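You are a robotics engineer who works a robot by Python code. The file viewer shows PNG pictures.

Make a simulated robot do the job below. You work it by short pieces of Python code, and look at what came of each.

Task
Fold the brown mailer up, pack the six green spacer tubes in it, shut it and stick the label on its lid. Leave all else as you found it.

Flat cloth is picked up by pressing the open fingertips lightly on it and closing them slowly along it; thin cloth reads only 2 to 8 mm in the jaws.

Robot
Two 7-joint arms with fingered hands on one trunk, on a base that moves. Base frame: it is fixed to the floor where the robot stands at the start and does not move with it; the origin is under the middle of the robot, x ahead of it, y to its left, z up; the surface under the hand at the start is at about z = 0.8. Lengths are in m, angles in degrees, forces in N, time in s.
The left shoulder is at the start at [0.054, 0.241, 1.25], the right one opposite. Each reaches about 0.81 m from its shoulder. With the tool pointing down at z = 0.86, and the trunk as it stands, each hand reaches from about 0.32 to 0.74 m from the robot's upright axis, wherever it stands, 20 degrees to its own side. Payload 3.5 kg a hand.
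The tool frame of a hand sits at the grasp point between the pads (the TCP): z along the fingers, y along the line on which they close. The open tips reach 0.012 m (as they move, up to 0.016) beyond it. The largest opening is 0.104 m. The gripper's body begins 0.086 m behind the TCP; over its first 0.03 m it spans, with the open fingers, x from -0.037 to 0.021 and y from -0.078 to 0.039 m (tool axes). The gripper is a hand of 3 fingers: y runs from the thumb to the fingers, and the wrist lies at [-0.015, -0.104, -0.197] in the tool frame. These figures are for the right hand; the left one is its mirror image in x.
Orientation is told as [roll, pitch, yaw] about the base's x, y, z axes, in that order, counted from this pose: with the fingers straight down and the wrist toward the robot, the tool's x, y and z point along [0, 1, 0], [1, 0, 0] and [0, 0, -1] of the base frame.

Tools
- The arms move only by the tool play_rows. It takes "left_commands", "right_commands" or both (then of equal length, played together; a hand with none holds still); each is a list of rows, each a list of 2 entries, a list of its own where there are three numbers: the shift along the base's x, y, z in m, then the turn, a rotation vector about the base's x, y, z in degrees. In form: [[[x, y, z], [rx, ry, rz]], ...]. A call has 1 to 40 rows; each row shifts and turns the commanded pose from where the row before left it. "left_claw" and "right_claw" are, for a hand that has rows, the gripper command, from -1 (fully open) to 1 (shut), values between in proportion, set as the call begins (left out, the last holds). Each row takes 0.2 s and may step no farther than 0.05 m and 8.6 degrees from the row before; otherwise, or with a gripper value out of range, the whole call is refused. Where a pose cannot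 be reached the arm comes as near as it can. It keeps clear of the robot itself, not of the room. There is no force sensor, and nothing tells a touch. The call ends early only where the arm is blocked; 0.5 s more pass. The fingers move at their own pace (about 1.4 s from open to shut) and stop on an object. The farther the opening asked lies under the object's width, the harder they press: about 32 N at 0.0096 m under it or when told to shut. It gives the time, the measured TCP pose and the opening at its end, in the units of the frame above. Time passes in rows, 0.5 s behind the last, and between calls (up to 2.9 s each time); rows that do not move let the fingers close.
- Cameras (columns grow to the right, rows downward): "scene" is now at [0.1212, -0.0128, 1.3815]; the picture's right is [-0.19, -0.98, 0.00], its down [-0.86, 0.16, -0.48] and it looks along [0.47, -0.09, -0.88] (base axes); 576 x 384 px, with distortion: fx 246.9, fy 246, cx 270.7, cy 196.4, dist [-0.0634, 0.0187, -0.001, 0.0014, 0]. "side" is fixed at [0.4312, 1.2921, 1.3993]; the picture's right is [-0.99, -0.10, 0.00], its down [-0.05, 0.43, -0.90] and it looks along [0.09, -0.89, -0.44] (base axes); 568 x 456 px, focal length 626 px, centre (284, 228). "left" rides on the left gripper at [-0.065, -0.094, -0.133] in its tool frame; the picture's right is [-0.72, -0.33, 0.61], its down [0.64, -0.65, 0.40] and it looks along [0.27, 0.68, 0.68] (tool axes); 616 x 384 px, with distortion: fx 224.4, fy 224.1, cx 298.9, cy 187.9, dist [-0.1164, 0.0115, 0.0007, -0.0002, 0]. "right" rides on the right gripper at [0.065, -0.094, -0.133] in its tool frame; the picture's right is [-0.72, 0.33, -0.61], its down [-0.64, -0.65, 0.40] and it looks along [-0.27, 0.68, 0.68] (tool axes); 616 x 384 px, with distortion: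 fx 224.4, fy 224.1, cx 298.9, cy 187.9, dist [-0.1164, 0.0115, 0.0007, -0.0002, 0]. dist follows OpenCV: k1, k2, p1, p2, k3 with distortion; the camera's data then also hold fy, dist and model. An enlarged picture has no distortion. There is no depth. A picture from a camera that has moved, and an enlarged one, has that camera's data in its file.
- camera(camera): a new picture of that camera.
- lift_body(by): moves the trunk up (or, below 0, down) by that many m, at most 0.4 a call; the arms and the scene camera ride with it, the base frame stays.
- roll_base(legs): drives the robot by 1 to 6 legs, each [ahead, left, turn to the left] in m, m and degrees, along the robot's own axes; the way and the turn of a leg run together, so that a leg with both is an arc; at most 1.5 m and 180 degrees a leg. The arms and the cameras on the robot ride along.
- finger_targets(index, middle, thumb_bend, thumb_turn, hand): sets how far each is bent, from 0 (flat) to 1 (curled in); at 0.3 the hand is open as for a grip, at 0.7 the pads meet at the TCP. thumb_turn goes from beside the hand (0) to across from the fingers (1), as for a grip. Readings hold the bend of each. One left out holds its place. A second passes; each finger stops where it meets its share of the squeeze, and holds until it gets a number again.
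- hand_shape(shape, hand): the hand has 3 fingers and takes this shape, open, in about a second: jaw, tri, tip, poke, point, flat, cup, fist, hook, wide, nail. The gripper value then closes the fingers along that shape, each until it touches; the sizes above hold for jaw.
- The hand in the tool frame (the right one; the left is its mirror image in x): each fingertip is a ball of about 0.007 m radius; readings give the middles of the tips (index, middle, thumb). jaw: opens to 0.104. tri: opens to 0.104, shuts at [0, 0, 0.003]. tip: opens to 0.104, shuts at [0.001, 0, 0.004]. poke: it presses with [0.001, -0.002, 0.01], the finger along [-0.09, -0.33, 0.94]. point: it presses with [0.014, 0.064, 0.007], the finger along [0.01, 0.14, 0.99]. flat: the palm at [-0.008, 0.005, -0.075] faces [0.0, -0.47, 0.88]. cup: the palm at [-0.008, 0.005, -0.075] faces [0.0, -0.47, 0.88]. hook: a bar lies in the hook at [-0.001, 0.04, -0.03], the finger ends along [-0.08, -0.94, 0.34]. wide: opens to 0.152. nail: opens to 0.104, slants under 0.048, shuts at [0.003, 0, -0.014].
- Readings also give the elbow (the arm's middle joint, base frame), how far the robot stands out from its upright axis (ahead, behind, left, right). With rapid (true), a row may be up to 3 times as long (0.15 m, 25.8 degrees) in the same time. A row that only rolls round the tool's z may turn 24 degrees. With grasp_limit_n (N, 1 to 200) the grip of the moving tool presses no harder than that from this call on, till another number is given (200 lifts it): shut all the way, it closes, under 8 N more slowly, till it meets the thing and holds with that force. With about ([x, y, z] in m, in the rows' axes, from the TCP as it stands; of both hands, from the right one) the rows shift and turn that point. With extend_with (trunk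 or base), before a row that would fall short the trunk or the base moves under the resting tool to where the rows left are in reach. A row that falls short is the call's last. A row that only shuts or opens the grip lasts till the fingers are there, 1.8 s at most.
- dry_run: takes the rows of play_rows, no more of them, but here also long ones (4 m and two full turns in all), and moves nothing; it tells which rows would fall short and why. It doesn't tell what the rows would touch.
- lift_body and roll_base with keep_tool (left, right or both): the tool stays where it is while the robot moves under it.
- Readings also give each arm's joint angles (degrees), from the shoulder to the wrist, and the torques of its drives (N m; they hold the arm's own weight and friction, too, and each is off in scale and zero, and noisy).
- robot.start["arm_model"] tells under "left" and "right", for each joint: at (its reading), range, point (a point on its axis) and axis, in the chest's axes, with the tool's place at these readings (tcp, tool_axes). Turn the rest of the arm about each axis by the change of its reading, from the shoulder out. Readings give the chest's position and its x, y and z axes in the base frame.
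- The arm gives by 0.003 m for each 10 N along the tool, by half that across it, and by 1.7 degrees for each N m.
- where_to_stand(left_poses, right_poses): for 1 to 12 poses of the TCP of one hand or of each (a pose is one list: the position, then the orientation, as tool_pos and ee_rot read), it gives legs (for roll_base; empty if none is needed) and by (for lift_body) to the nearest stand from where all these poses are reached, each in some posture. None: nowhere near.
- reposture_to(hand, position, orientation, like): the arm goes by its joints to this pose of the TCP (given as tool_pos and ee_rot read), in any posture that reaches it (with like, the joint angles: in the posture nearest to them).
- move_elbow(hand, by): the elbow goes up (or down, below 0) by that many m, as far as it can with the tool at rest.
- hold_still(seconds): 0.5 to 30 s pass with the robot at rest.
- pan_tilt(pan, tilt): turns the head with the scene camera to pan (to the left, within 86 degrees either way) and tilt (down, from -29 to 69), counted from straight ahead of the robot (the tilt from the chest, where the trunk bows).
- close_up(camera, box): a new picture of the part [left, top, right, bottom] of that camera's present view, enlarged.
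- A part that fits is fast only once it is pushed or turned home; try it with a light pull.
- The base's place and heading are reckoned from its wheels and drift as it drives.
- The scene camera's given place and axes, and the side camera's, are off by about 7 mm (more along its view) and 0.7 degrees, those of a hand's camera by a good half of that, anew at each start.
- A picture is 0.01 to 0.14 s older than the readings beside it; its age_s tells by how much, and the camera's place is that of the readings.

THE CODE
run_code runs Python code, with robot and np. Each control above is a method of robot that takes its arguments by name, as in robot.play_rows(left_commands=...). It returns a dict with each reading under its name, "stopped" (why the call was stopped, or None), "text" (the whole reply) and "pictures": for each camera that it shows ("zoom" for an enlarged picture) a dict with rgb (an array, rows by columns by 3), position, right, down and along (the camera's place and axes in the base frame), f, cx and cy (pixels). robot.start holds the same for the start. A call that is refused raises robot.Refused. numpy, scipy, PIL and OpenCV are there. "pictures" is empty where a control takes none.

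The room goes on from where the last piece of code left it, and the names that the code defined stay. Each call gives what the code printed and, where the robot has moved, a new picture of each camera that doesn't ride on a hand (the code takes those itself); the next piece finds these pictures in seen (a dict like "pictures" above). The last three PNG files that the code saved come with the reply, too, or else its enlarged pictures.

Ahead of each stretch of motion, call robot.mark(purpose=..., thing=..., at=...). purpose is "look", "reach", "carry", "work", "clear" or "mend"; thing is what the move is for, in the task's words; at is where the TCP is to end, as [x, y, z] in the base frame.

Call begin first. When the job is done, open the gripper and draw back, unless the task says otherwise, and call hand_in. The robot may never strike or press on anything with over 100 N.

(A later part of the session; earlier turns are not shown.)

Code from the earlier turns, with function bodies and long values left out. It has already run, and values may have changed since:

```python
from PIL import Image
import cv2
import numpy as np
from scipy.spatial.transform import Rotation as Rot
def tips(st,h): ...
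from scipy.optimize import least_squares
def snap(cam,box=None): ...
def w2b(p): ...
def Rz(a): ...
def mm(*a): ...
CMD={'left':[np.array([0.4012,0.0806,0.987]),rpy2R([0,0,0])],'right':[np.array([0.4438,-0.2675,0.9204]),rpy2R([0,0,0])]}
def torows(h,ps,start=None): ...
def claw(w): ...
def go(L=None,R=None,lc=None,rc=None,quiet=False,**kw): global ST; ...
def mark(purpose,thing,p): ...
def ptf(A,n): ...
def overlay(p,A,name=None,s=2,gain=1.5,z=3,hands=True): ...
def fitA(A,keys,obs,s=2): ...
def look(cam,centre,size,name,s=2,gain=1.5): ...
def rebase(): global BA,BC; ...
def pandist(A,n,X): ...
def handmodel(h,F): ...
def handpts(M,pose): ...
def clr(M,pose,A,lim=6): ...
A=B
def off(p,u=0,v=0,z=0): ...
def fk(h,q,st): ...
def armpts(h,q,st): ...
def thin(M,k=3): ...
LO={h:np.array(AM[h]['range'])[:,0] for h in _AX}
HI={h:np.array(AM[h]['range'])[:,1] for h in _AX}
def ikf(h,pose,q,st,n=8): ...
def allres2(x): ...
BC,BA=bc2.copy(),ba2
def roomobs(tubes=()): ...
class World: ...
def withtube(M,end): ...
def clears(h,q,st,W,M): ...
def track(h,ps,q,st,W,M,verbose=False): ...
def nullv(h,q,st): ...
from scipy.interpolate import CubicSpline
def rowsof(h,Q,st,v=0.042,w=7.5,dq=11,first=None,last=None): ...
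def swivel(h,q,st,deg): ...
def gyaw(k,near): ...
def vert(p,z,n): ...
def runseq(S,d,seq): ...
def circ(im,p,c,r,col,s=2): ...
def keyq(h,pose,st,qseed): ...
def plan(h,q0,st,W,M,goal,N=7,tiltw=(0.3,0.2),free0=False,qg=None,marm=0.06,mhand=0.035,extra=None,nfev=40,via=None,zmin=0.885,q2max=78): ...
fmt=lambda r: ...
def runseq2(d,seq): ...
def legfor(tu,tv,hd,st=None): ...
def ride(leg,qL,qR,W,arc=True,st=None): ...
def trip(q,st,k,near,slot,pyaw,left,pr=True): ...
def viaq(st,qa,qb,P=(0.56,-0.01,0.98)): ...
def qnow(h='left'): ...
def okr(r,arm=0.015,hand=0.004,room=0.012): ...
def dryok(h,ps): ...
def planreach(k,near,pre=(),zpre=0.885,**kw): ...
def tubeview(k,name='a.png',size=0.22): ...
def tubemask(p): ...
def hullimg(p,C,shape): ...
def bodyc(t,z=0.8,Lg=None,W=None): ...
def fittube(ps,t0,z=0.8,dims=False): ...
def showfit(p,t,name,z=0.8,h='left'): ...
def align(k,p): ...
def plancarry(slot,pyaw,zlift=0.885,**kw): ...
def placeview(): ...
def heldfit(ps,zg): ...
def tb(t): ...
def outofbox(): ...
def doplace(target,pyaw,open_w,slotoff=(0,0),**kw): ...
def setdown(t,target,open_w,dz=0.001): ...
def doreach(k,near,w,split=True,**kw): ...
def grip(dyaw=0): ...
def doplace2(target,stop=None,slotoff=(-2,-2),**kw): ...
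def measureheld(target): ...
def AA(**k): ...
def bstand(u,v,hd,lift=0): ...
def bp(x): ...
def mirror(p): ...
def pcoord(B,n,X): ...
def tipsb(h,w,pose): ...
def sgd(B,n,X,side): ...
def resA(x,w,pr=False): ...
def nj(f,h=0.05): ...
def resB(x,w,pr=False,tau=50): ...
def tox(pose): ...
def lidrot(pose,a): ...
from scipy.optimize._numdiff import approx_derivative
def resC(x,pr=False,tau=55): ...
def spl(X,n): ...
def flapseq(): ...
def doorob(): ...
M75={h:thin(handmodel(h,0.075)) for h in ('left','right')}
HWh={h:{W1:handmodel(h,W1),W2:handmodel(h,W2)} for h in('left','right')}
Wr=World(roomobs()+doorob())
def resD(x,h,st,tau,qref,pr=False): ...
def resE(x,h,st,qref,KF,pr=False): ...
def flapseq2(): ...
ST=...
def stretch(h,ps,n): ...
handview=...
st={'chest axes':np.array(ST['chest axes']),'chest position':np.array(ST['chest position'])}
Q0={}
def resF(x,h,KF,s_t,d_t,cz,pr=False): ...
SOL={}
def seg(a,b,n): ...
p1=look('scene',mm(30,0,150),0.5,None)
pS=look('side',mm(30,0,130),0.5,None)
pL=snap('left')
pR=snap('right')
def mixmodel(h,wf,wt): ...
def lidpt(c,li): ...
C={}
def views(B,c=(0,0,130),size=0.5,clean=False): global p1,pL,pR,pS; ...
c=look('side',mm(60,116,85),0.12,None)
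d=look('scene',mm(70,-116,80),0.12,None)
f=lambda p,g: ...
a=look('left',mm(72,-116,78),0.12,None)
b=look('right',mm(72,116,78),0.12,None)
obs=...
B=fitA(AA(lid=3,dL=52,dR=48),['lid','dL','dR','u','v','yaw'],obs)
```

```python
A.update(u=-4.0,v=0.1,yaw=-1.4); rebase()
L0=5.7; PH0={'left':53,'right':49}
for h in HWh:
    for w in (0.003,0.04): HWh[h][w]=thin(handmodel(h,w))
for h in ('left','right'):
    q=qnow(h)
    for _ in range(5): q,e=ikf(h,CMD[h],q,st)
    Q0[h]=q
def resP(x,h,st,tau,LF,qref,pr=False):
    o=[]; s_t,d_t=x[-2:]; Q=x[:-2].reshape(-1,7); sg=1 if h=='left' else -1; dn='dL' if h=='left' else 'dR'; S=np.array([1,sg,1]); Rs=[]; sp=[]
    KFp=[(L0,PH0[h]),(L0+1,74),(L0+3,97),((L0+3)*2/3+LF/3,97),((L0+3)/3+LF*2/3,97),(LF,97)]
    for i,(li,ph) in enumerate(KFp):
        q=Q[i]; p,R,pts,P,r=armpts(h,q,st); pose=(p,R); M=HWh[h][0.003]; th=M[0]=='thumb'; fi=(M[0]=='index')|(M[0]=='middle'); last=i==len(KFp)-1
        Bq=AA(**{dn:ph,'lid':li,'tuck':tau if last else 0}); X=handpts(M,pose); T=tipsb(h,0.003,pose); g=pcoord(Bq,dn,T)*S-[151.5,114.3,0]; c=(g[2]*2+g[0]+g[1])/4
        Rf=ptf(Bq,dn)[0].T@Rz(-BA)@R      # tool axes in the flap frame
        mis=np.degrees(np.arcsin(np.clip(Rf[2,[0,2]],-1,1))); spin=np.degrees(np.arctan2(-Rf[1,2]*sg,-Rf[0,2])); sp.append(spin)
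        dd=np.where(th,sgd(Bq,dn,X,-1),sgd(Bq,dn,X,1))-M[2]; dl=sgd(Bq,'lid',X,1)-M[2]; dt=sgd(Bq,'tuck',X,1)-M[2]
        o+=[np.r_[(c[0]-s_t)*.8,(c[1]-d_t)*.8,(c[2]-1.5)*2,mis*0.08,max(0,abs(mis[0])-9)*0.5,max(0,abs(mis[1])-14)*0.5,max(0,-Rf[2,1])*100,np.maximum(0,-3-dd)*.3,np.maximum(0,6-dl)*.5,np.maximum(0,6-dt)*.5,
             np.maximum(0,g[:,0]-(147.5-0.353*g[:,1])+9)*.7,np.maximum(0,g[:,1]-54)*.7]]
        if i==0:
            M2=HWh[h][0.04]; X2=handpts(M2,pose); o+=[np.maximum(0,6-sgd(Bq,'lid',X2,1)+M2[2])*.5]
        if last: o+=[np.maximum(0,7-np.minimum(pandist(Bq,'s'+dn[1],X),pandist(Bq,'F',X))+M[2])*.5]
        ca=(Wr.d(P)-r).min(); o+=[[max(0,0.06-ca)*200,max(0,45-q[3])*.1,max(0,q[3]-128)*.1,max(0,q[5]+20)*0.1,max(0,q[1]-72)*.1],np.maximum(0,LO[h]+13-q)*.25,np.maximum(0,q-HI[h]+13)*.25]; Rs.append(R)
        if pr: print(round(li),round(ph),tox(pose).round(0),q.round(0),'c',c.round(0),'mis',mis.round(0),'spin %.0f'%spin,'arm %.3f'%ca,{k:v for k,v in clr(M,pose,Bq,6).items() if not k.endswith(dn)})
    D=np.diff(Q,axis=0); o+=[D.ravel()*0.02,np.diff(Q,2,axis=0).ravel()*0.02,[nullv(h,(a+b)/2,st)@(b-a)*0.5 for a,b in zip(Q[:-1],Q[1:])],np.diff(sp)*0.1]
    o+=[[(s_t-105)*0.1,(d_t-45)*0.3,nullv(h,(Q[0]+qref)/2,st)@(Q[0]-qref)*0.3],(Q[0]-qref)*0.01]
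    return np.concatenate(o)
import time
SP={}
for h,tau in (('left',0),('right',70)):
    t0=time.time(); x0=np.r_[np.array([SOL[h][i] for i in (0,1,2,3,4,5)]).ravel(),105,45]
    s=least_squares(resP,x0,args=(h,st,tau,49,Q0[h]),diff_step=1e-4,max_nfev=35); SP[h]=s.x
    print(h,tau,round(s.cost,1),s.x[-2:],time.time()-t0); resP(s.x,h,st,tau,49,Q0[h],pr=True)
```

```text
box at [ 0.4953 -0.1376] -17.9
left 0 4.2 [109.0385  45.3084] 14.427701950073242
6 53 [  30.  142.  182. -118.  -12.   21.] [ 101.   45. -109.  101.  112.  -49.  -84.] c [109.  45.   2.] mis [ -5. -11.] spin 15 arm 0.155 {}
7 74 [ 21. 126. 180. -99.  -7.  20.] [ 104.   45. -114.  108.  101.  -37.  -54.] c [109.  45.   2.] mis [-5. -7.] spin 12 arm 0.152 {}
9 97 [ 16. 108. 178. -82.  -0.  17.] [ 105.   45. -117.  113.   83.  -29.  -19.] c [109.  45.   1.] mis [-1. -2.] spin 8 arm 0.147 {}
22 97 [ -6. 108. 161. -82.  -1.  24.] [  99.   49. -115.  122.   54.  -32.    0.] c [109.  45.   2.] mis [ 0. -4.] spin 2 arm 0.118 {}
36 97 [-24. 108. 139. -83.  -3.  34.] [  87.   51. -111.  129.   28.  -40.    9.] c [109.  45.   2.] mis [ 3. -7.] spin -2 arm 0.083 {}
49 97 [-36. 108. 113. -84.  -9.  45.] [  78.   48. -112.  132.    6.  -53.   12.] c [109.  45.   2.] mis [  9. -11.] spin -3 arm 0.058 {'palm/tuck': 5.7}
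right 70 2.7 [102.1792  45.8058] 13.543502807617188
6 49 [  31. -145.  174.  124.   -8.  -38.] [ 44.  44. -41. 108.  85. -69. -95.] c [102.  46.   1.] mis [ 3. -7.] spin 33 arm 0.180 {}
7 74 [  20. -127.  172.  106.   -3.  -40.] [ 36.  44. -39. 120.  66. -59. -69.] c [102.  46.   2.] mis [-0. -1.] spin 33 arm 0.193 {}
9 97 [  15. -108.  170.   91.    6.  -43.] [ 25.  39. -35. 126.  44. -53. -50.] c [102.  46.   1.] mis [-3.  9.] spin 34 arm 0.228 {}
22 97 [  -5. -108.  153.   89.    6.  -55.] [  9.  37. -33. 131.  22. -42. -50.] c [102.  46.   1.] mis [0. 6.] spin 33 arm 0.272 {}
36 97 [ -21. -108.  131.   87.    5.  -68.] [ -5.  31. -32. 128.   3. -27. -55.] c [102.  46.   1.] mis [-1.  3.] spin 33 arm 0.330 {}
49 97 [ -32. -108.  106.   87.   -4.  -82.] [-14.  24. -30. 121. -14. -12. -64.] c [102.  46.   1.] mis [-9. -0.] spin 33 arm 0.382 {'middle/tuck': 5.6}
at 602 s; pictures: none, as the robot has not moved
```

```python
def posepath(h,a,b,Bq,M,via=(),N=4,m=9,n=None,panels=None,wq=None,me=3):
    """smooth pose path a->b round the box panels"""
    K=[a]+list(via)+[b]; c=np.r_[0,np.cumsum([np.linalg.norm(y[0]-x[0])+0.003*np.degrees(Rot.from_matrix(y[1]@x[1].T).magnitude()) for x,y in zip(K[:-1],K[1:])])]
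    enc=lambda p: np.r_[p[0]*1000,np.degrees(Rot.from_matrix(p[1]@a[1].T).as_rotvec())]; dec=lambda x:(x[:3]/1000,Rot.from_rotvec(np.radians(x[3:])).as_matrix()@a[1])
    E=np.array([enc(k) for k in K]); x0=np.array([np.interp(np.linspace(0,c[-1],N+2)[1:-1],c,E[:,j]) for j in range(6)]).T
    panels=panels or ['lid','tuck','dL','dR','sL','sR','F','oL','oR']; S=np.linspace(0,1,4*N+5)
    def cs(x): return CubicSpline(np.linspace(0,1,N+2),np.r_[[E[0]],x.reshape(N,6),[E[-1]]],bc_type='natural')
    def cl(p,s):
        X=handpts(M(s) if callable(M) else M,p); r=(M(s) if callable(M) else M)[2]; return np.min([pandist(Bq,k,X) for k in panels],axis=0)-r
    def f(x):
        Y=cs(x)(S); W=np.array([1,1,1,2,2,2]); o=[(np.diff(Y,axis=0)*W).ravel()*0.1,(np.diff(Y,2,axis=0)*W).ravel()*0.3]
        for s,y in zip(S[1:-1],Y[1:-1]): o.append(np.maximum(0,min(m,me+60*min(s,1-s))-cl(dec(y),s))*0.6)
        return np.concatenate(o)
    r=least_squares(f,x0.ravel(),diff_step=None,x_scale=10,max_nfev=25,jac=lambda x:approx_derivative(f,x,method='2-point',abs_step=0.2)); C_=cs(r.x)
    SS=np.linspace(0,1,101); Y=C_(SS); d=np.r_[0,np.cumsum(np.maximum(np.linalg.norm(np.diff(Y[:,:3],axis=0),axis=1)/28,np.linalg.norm(np.diff(Y[:,3:],axis=0),axis=1)/7.3))]
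    n=n or int(np.ceil(d[-1])); ss=np.interp(np.arange(1,n+1)/n*d[-1],d,SS); ps=[dec(C_(s)) for s in ss]; ps[-1]=b
    print(h,n,'rows; clearance',[round(float(cl(dec(C_(s)),s).min())) for s in np.linspace(0,1,15)]); return ps
from scipy.optimize._numdiff import approx_derivative
Bq=AA(lid=L0,dL=53,dR=49); PN={}
for h in ('left','right'):
    K=[fk(h,q,st)[:2] for q in SP[h][:-2].reshape(-1,7)]; sg=1 if h=='left' else -1
    pre=off(K[0],-36,sg*22,-3); M=HWh[h][0.045]
    ap=posepath(h,tuple(CMD[h]),K[0],Bq,M,via=[off(pre,-12,-sg*25,-8),pre],n=8)
    PN[h]={'app':ap,'fold':seg(K[0],K[1],3)+seg(K[1],K[2],3),'low':seg(K[2],K[3],3)+seg(K[3],K[4],3)+seg(K[4],K[5],3)}
    print([tox(p).round(0).tolist() for p in ap])
    ps=ap+PN[h]['fold']+PN[h]['low']
    q,o,Q=track(h,ps,Q0[h],st,Wr,M75[h] if isinstance(M75,dict) else M75); print(o,Q[7].round(0),Q[13].round(0),q.round(0))
for h in PN: PN[h]['all']=PN[h]['app']+PN[h]['fold']+PN[h]['low']
print([np.abs(np.linalg.norm(np.array(torows(h,PN[h]['all'])),axis=2)).max(0) for h in PN])
r=robot.dry_run(left_commands=torows('left',PN['left']['all']),right_commands=torows('right',PN['right']['all'])); print(r['text'][:900])
```

```text
left 8 rows; clearance [41, 35, 28, 23, 17, 13, 10, 9, 9, 9, 9, 10, 12, 15, 19]
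[[-19.0, 97.0, 152.0, -105.0, -13.0, 38.0], [-16.0, 108.0, 156.0, -106.0, -13.0, 36.0], [-13.0, 120.0, 159.0, -108.0, -13.0, 34.0], [-9.0, 131.0, 163.0, -109.0, -13.0, 31.0], [-2.0, 140.0, 168.0, -110.0, -12.0, 29.0], [7.0, 144.0, 173.0, -113.0, -12.0, 26.0], [18.0, 144.0, 177.0, -115.0, -12.0, 23.0], [30.0, 142.0, 182.0, -118.0, -12.0, 21.0]]
{'err': 0.038, 'arm': 0.062, 'hand': 0.121, 'room': 0.121, 'q4': 100.873, 'lim': 12.105, 'dq': 14.782, 'ka': 'card', 'kh': 'card', 'kr': 'card'} [ 104.   44. -113.  101.  115.  -47.  -85.] [ 111.   42. -125.  113.   86.  -23.  -18.] [  81.   47. -116.  132.    5.  -52.   15.]
right 8 rows; clearance [30, 25, 19, 15, 11, 9, 9, 9, 9, 9, 9, 10, 13, 16, 19]
[[-15.0, -110.0, 147.0, 114.0, -10.0, -58.0], [-13.0, -122.0, 151.0, 115.0, -9.0, -55.0], [-10.0, -133.0, 154.0, 115.0, -9.0, -52.0], [-5.0, -143.0, 158.0, 117.0, -9.0, -49.0], [3.0, -148.0, 163.0, 118.0, -9.0, -46.0], [12.0, -149.0, 166.0, 120.0, -9.0, -43.0], [22.0, -148.0, 170.0, 122.0, -8.0, -41.0], [31.0, -145.0, 174.0, 124.0, -8.0, -38.0]]
{'err': 0.075, 'arm': 0.178, 'hand': 0.218, 'room': 0.218, 'q4': 108.497, 'lim': 12.924, 'dq': 9.482, 'ka': 'door', 'kh': 'door', 'kr': 'door'} [ 45.  45. -42. 108.  85. -69. -95.] [ 25.  40. -36. 126.  44. -52. -49.] [-13.  24. -30. 121. -16. -13. -62.]
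[array([0.0123, 6.6734]), array([0.0123, 6.3961])]
every row is in reach
left fingertips at the last pose, as now bent (base frame): [[0.488, -0.052, 0.902], [0.499, -0.055, 0.914], [0.503, 0.005, 0.917]]
right fingertips at the last pose, as now bent (base frame): [[0.439, -0.224, 0.899], [0.441, -0.224, 0.916], [0.432, -0.242, 0.907]]
at 602 s; pictures: scene, side
```

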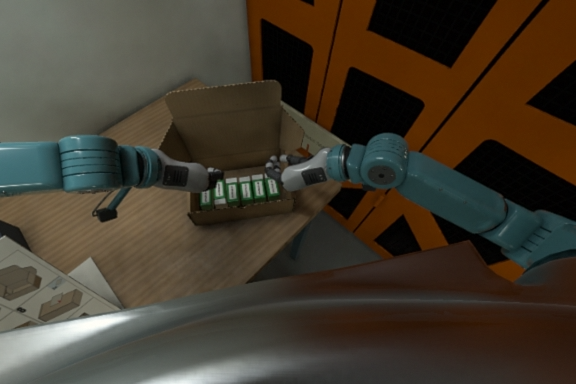

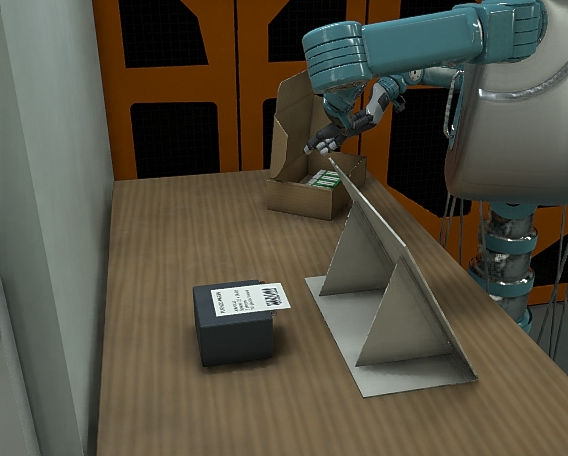

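```python
mark('mend','dust flaps of the mailer',PN['left']['app'][-1][0])
go(PN['left']['app'],PN['right']['app'],rc=claw(0.045))
views(Bq,c=(20,0,150))
for h,n in (('left','dL'),('right','dR')):
    T=w2b(tips(ST,h))*1000
    print(h,'flap coords',pcoord(Bq,n,T).round(1).tolist())
```

```text
left tcp(box) [ 30.  143.  183.3] dev [0.4 1.2 1.8] rotdev [ 0.   0.2 -0.1] w 0.0451 jaw [0.53, 0.53, 0.52, 1.0]
    tips(box) [[12.3, 120.0, 171.6], [26.9, 112.0, 178.2], [44.1, 168.4, 186.7]] q [104.8, 43.8, -114.2, 100.5, 116.2, -46.3, -86.2]
right tcp(box) [  32. -147.  177.] dev [ 0.6 -1.5  2.9] rotdev [0.1 0.2 0.1] w 0.0439 jaw [0.53, 0.53, 0.53, 1.0]
    tips(box) [[14.1, -126.1, 166.5], [24.5, -116.8, 175.8], [49.8, -170.3, 178.9]] q [45.5, 44.9, -41.9, 108.3, 85.5, -69.0, -94.9]
left flap coords [[255.2, 163.0, 31.1], [260.4, 146.0, 28.3], [267.1, 165.7, -27.6]]
right flap coords [[250.0, -163.8, 29.0], [258.2, -149.2, 28.5], [258.8, -165.1, -28.5]]
at 604 s; pictures: scene, side, a1.png, a2.png, a3.png
```

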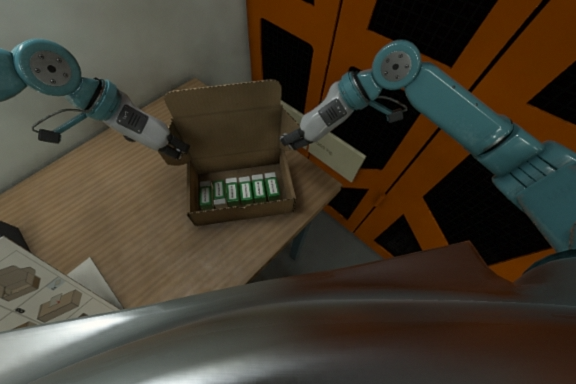

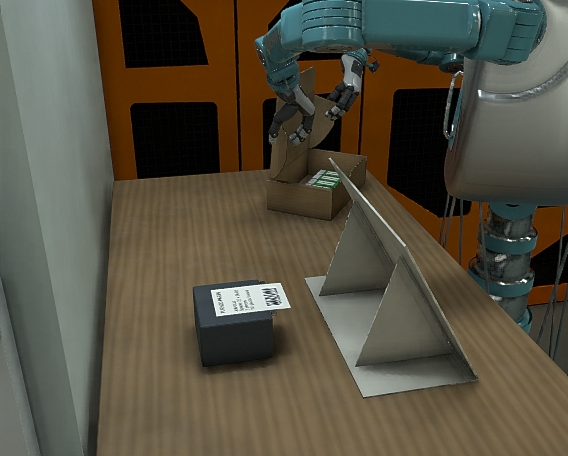

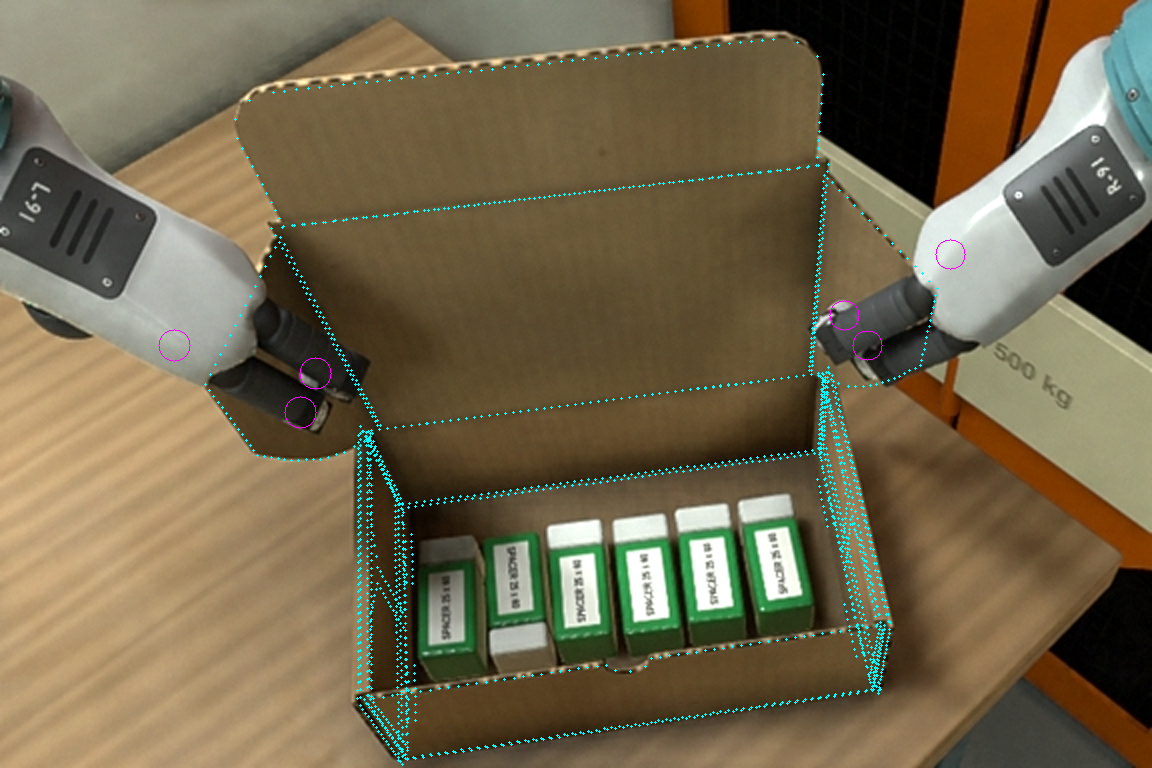

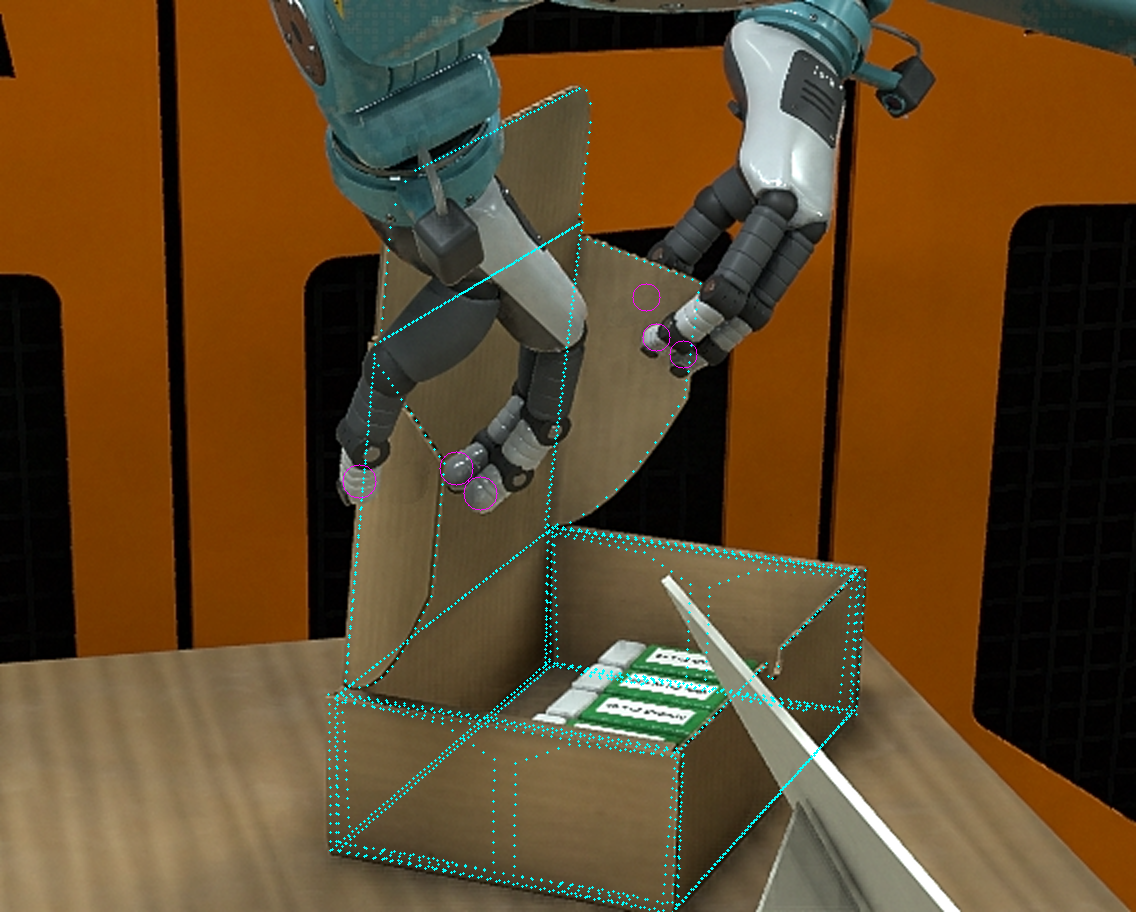

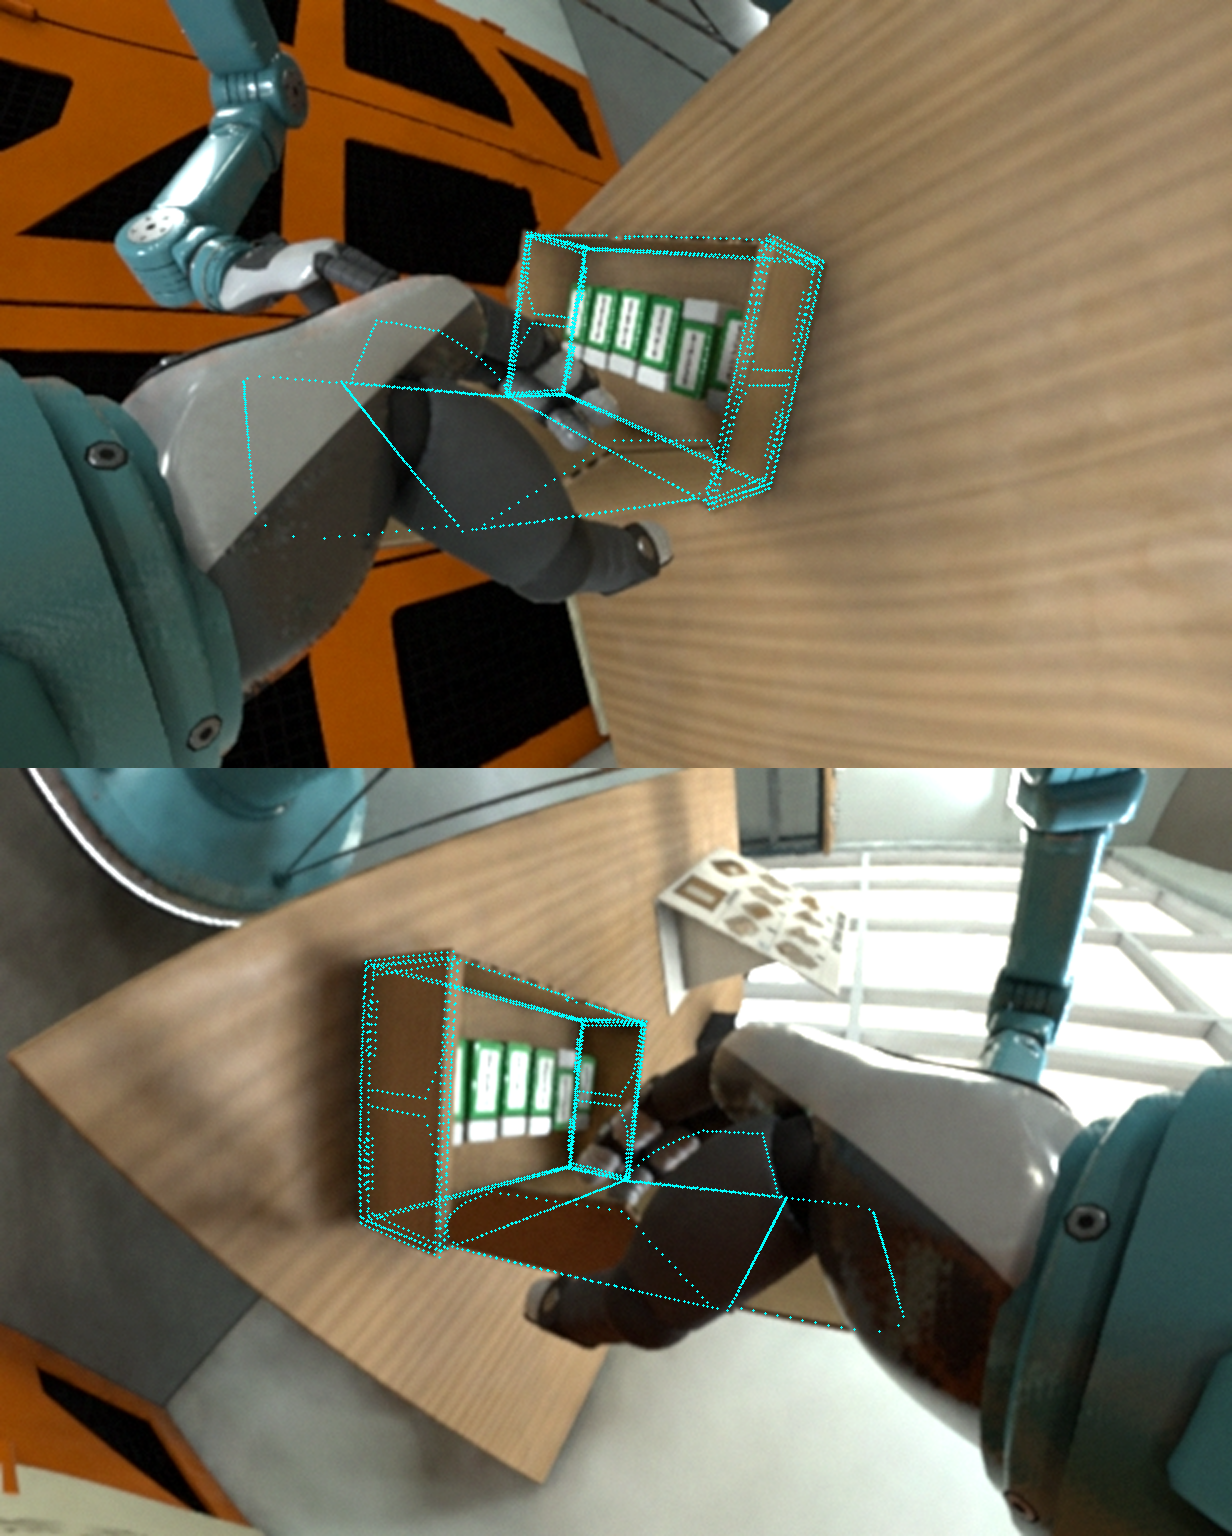

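```python
mark('work','dust flaps of the mailer',PN['left']['fold'][-1][0])
go([tuple(CMD['left'])],[tuple(CMD['right'])],lc=1,rc=1,grasp_limit_n=22)
print(ST['text'][:700])
for h,n in (('left','dL'),('right','dR')):
    T=w2b(tips(ST,h))*1000
    print(h,'flap coords',pcoord(Bq,n,T).round(1).tolist(),ST[h+'_fingertips'])
views(Bq,c=(20,0,150))
```

```text
left tcp(box) [ 30.5 143.  182.8] dev [1.  1.2 1.3] rotdev [ 0.   0.2 -0.1] w 0.0009 jaw [0.71, 0.7, 0.69, 1.0]
    tips(box) [[27.9, 140.8, 179.7], [38.6, 132.2, 181.6], [36.9, 149.5, 183.5]] q [104.7, 43.9, -114.1, 100.5, 116.2, -46.3, -86.3]
right tcp(box) [  31.4 -145.4  175.2] dev [-0.1  0.1  1.1] rotdev [-0.   0.1  0.1] w 0.0 jaw [0.71, 0.7, 0.7, 1.0]
    tips(box) [[28.5, -140.1, 170.6], [37.0, -132.7, 178.4], [36.9, -148.9, 174.1]] q [45.4, 44.9, -41.9, 108.3, 85.4, -68.8, -95.0]
t: 606.8
left_tool_pos: [0.5683, -0.0109, 0.9828]
left_ee_rot: [21.0, 11.7, -136.1]
left_gripper_width: 0.0009
left_shape: jaw
left_bend: [0.71, 0.7, 0.69, 1.0]
left_fingertips: [[-0.002, 0.0037, 0.0018], [0.0114, 0.0058, 0.0044], [0.002, -0.0088, 0.0019]]
left_joint angles: [104.7, 43.9, -114.1, 100.5, 116.2, -46.3, -86.3]
left_joint torques: [10.34, -0.49, 4.1, -0.32, 0.21, 0.7, -0.06]
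left_elbow: [0.4573, 0.3148, 1.2775]
right_tool_pos: [0.4805, -0.2856, 0.9752]
right_ee_rot: [-37.9, 8.0, 106.5]
right_gripper_width: 0.0
right_shape: jaw
right_bend: [0.71, 0.7, 0.7, 1.0]
right_fingertips: [[0.0018, 0.0066, 0.0033], [-0.0119, 0.0068, 0.0039], [-0.0009, -0.0058, 0.0031]]
right_joint angles: 
left flap coords [[261.8, 162.4, 4.6], [262.6, 148.6, 5.0], [264.7, 160.3, -8.0]] [[-0.002, 0.0037, 0.0018], [0.0114, 0.0058, 0.0044], [0.002, -0.0088, 0.0019]]
right flap coords [[252.6, -161.9, 8.7], [259.6, -150.1, 8.2], [255.3, -161.1, -3.7]] [[0.0018, 0.0066, 0.0033], [-0.0119, 0.0068, 0.0039], [-0.0009, -0.0058, 0.0031]]
at 607 s; pictures: scene, side, a1.png, a2.png, a3.png
```

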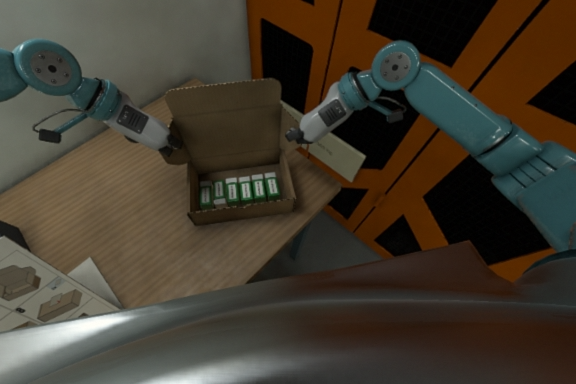

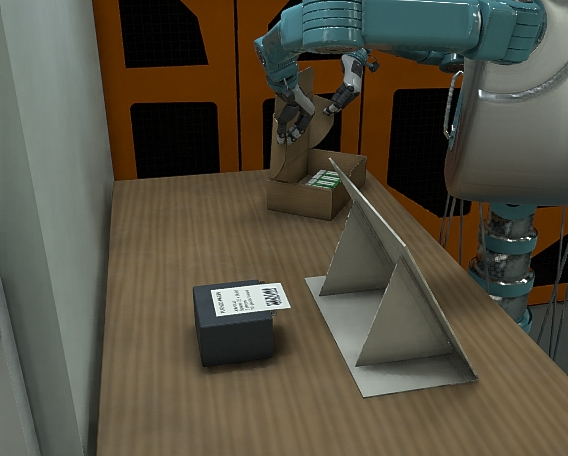

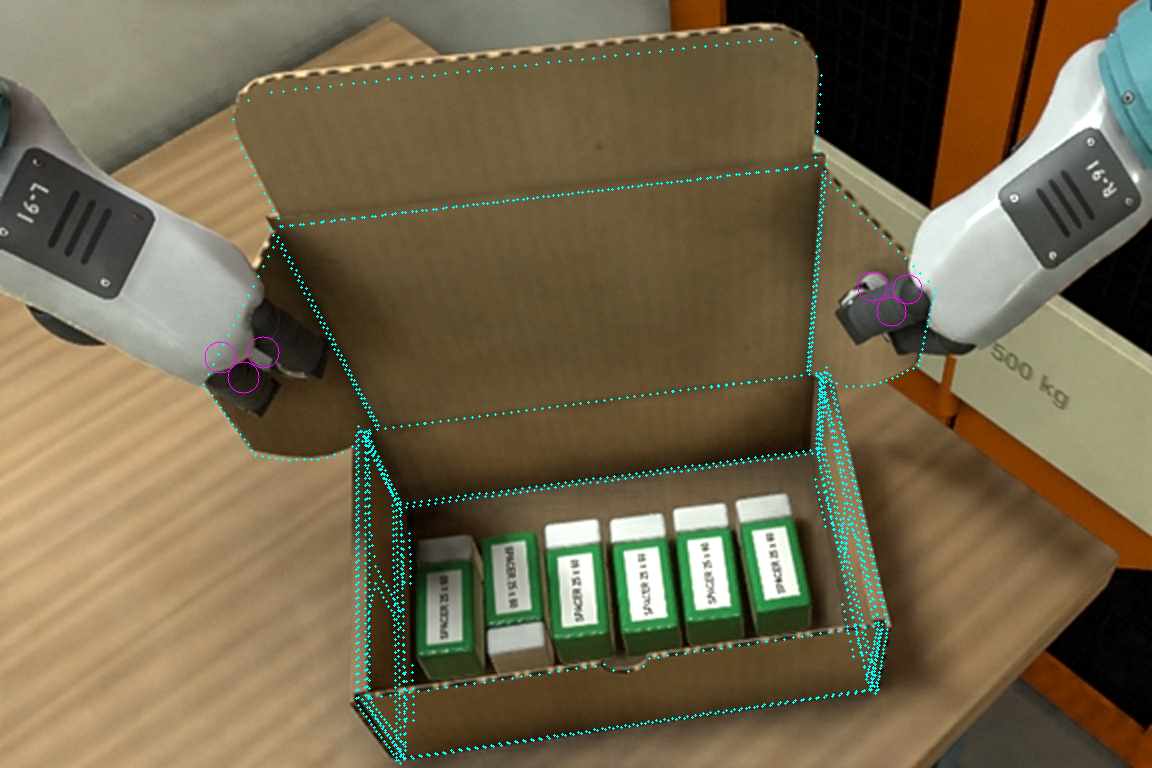

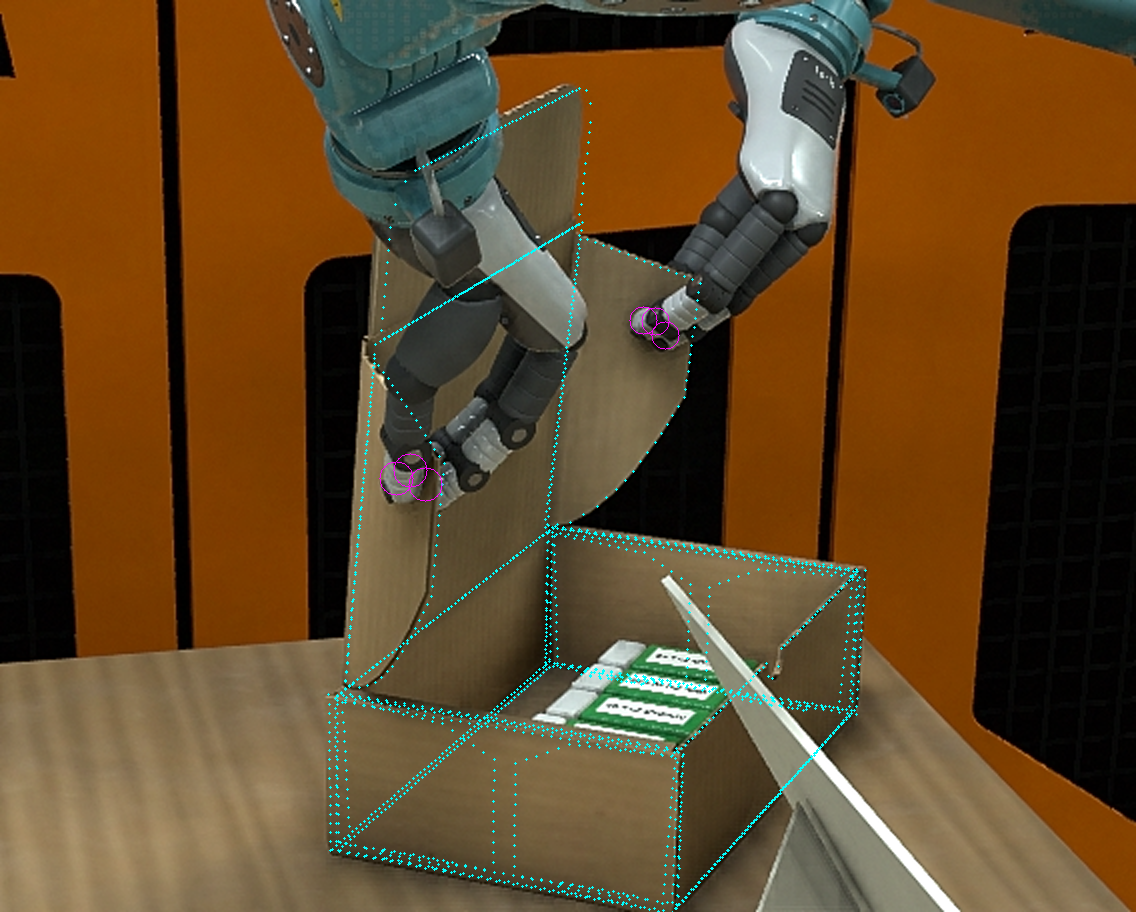

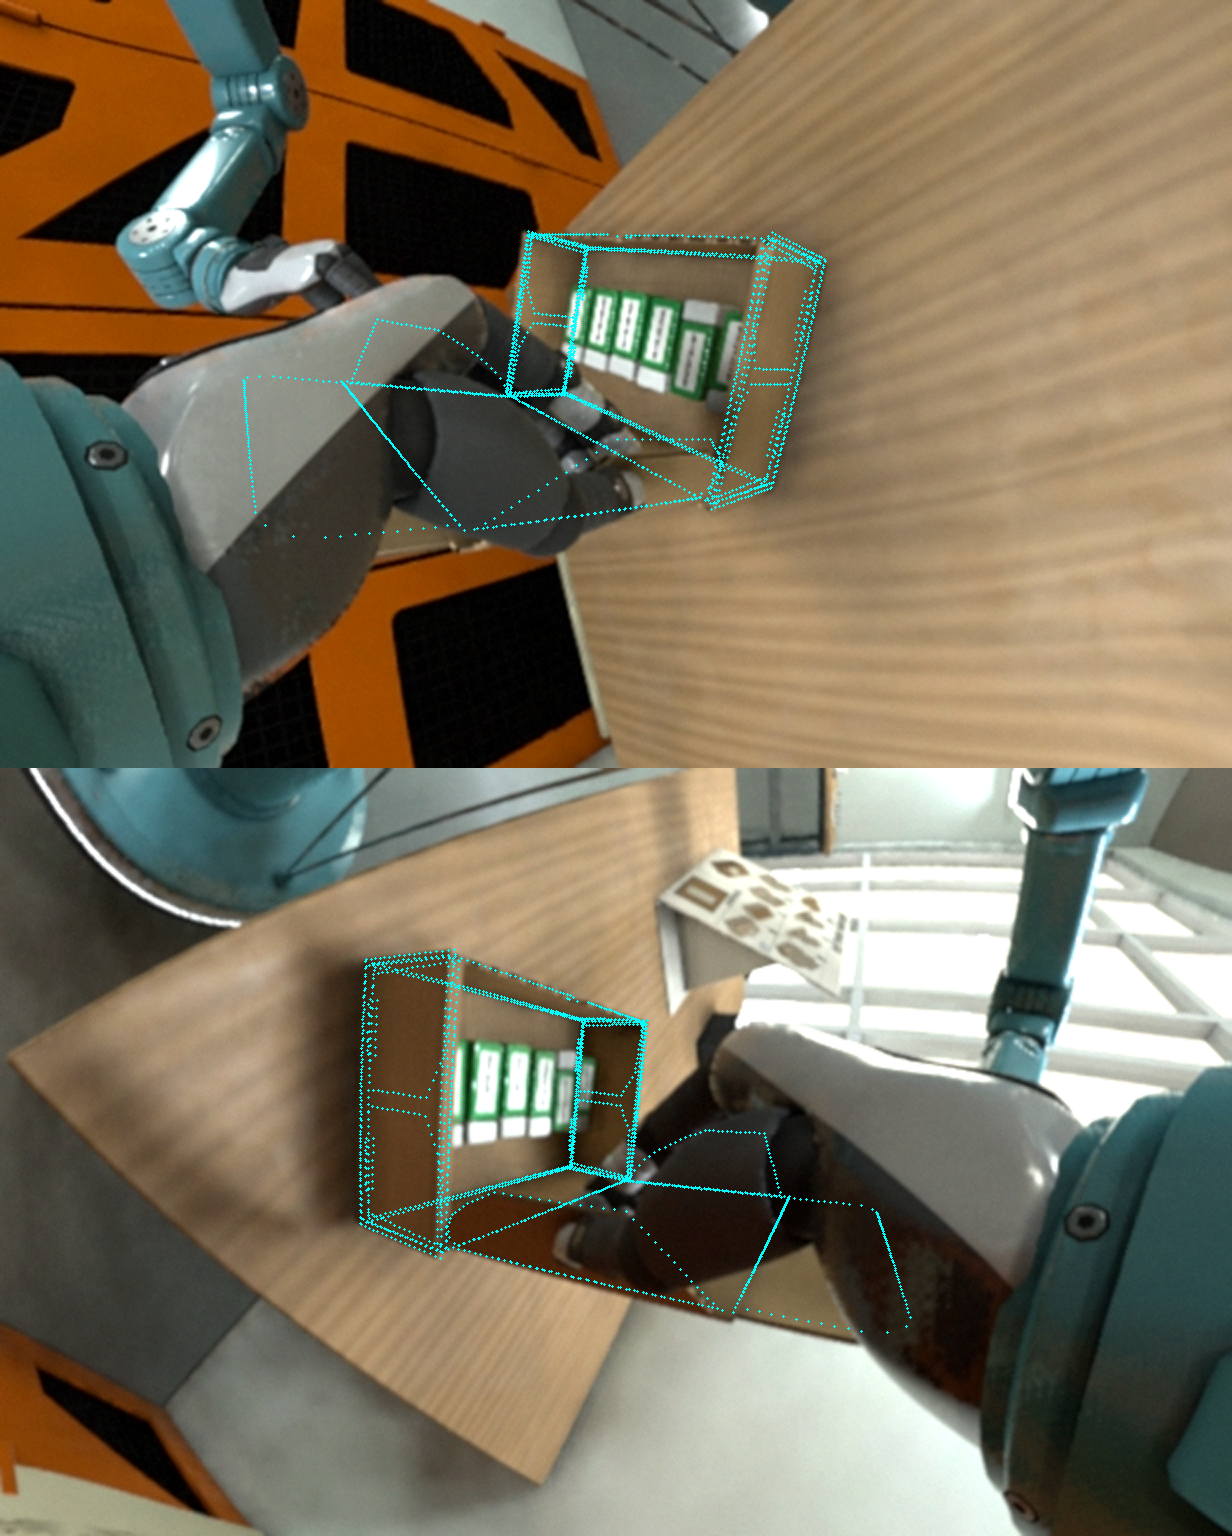

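```python
DV={'left':-3.5,'right':1.0}
FD={h:[off(p,0,DV[h]*(i+1)/6,0) for i,p in enumerate(PN[h]['fold'])] for h in PN}
go(FD['left'],FD['right'])
Bq=AA(lid=7.5,dL=97,dR=97)
for h,n in (('left','dL'),('right','dR')):
    T=w2b(tips(ST,h))*1000
    print(h,'flap coords',pcoord(Bq,n,T).round(1).tolist(),ST[h+'_fingertips'])
views(Bq,c=(20,0,150))
```

```text
left tcp(box) [ 16.6 105.6 180. ] dev [0.7 1.1 2. ] rotdev [ 0.  -0.2 -0.1] w 0.0002 jaw [0.71, 0.71, 0.69, 1.0]
    tips(box) [[10.3, 101.0, 174.3], [29.7, 103.5, 180.5], [15.2, 113.8, 178.0]] q [109.6, 42.9, -123.0, 112.8, 84.5, -25.1, -17.9]
right tcp(box) [  15. -109.  171.] dev [-0.3 -1.5  1.1] rotdev [ 0.2  0.  -0.1] w 0.0 jaw [0.7, 0.7, 0.7, 1.0]
    tips(box) [[15.8, -102.0, 168.1], [25.0, -102.6, 176.6], [17.5, -113.6, 169.2]] q [25.8, 40.5, -36.6, 126.6, 44.1, -52.4, -47.8]
left flap coords [[259.9, 170.5, 8.0], [263.5, 150.3, 8.0], [262.9, 163.7, -4.0]] [[-0.0082, 0.0037, 0.0034], [0.0123, 0.0039, 0.0032], [-0.0009, -0.0083, 0.0019]]
right flap coords [[253.0, -165.8, 7.5], [260.2, -155.6, 8.2], [253.9, -162.6, -3.7]] [[0.0018, 0.0066, 0.0033], [-0.0107, 0.0068, 0.0033], [-0.0009, -0.0048, 0.0026]]
at 609 s; pictures: scene, side, a1.png, a2.png, a3.png
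```

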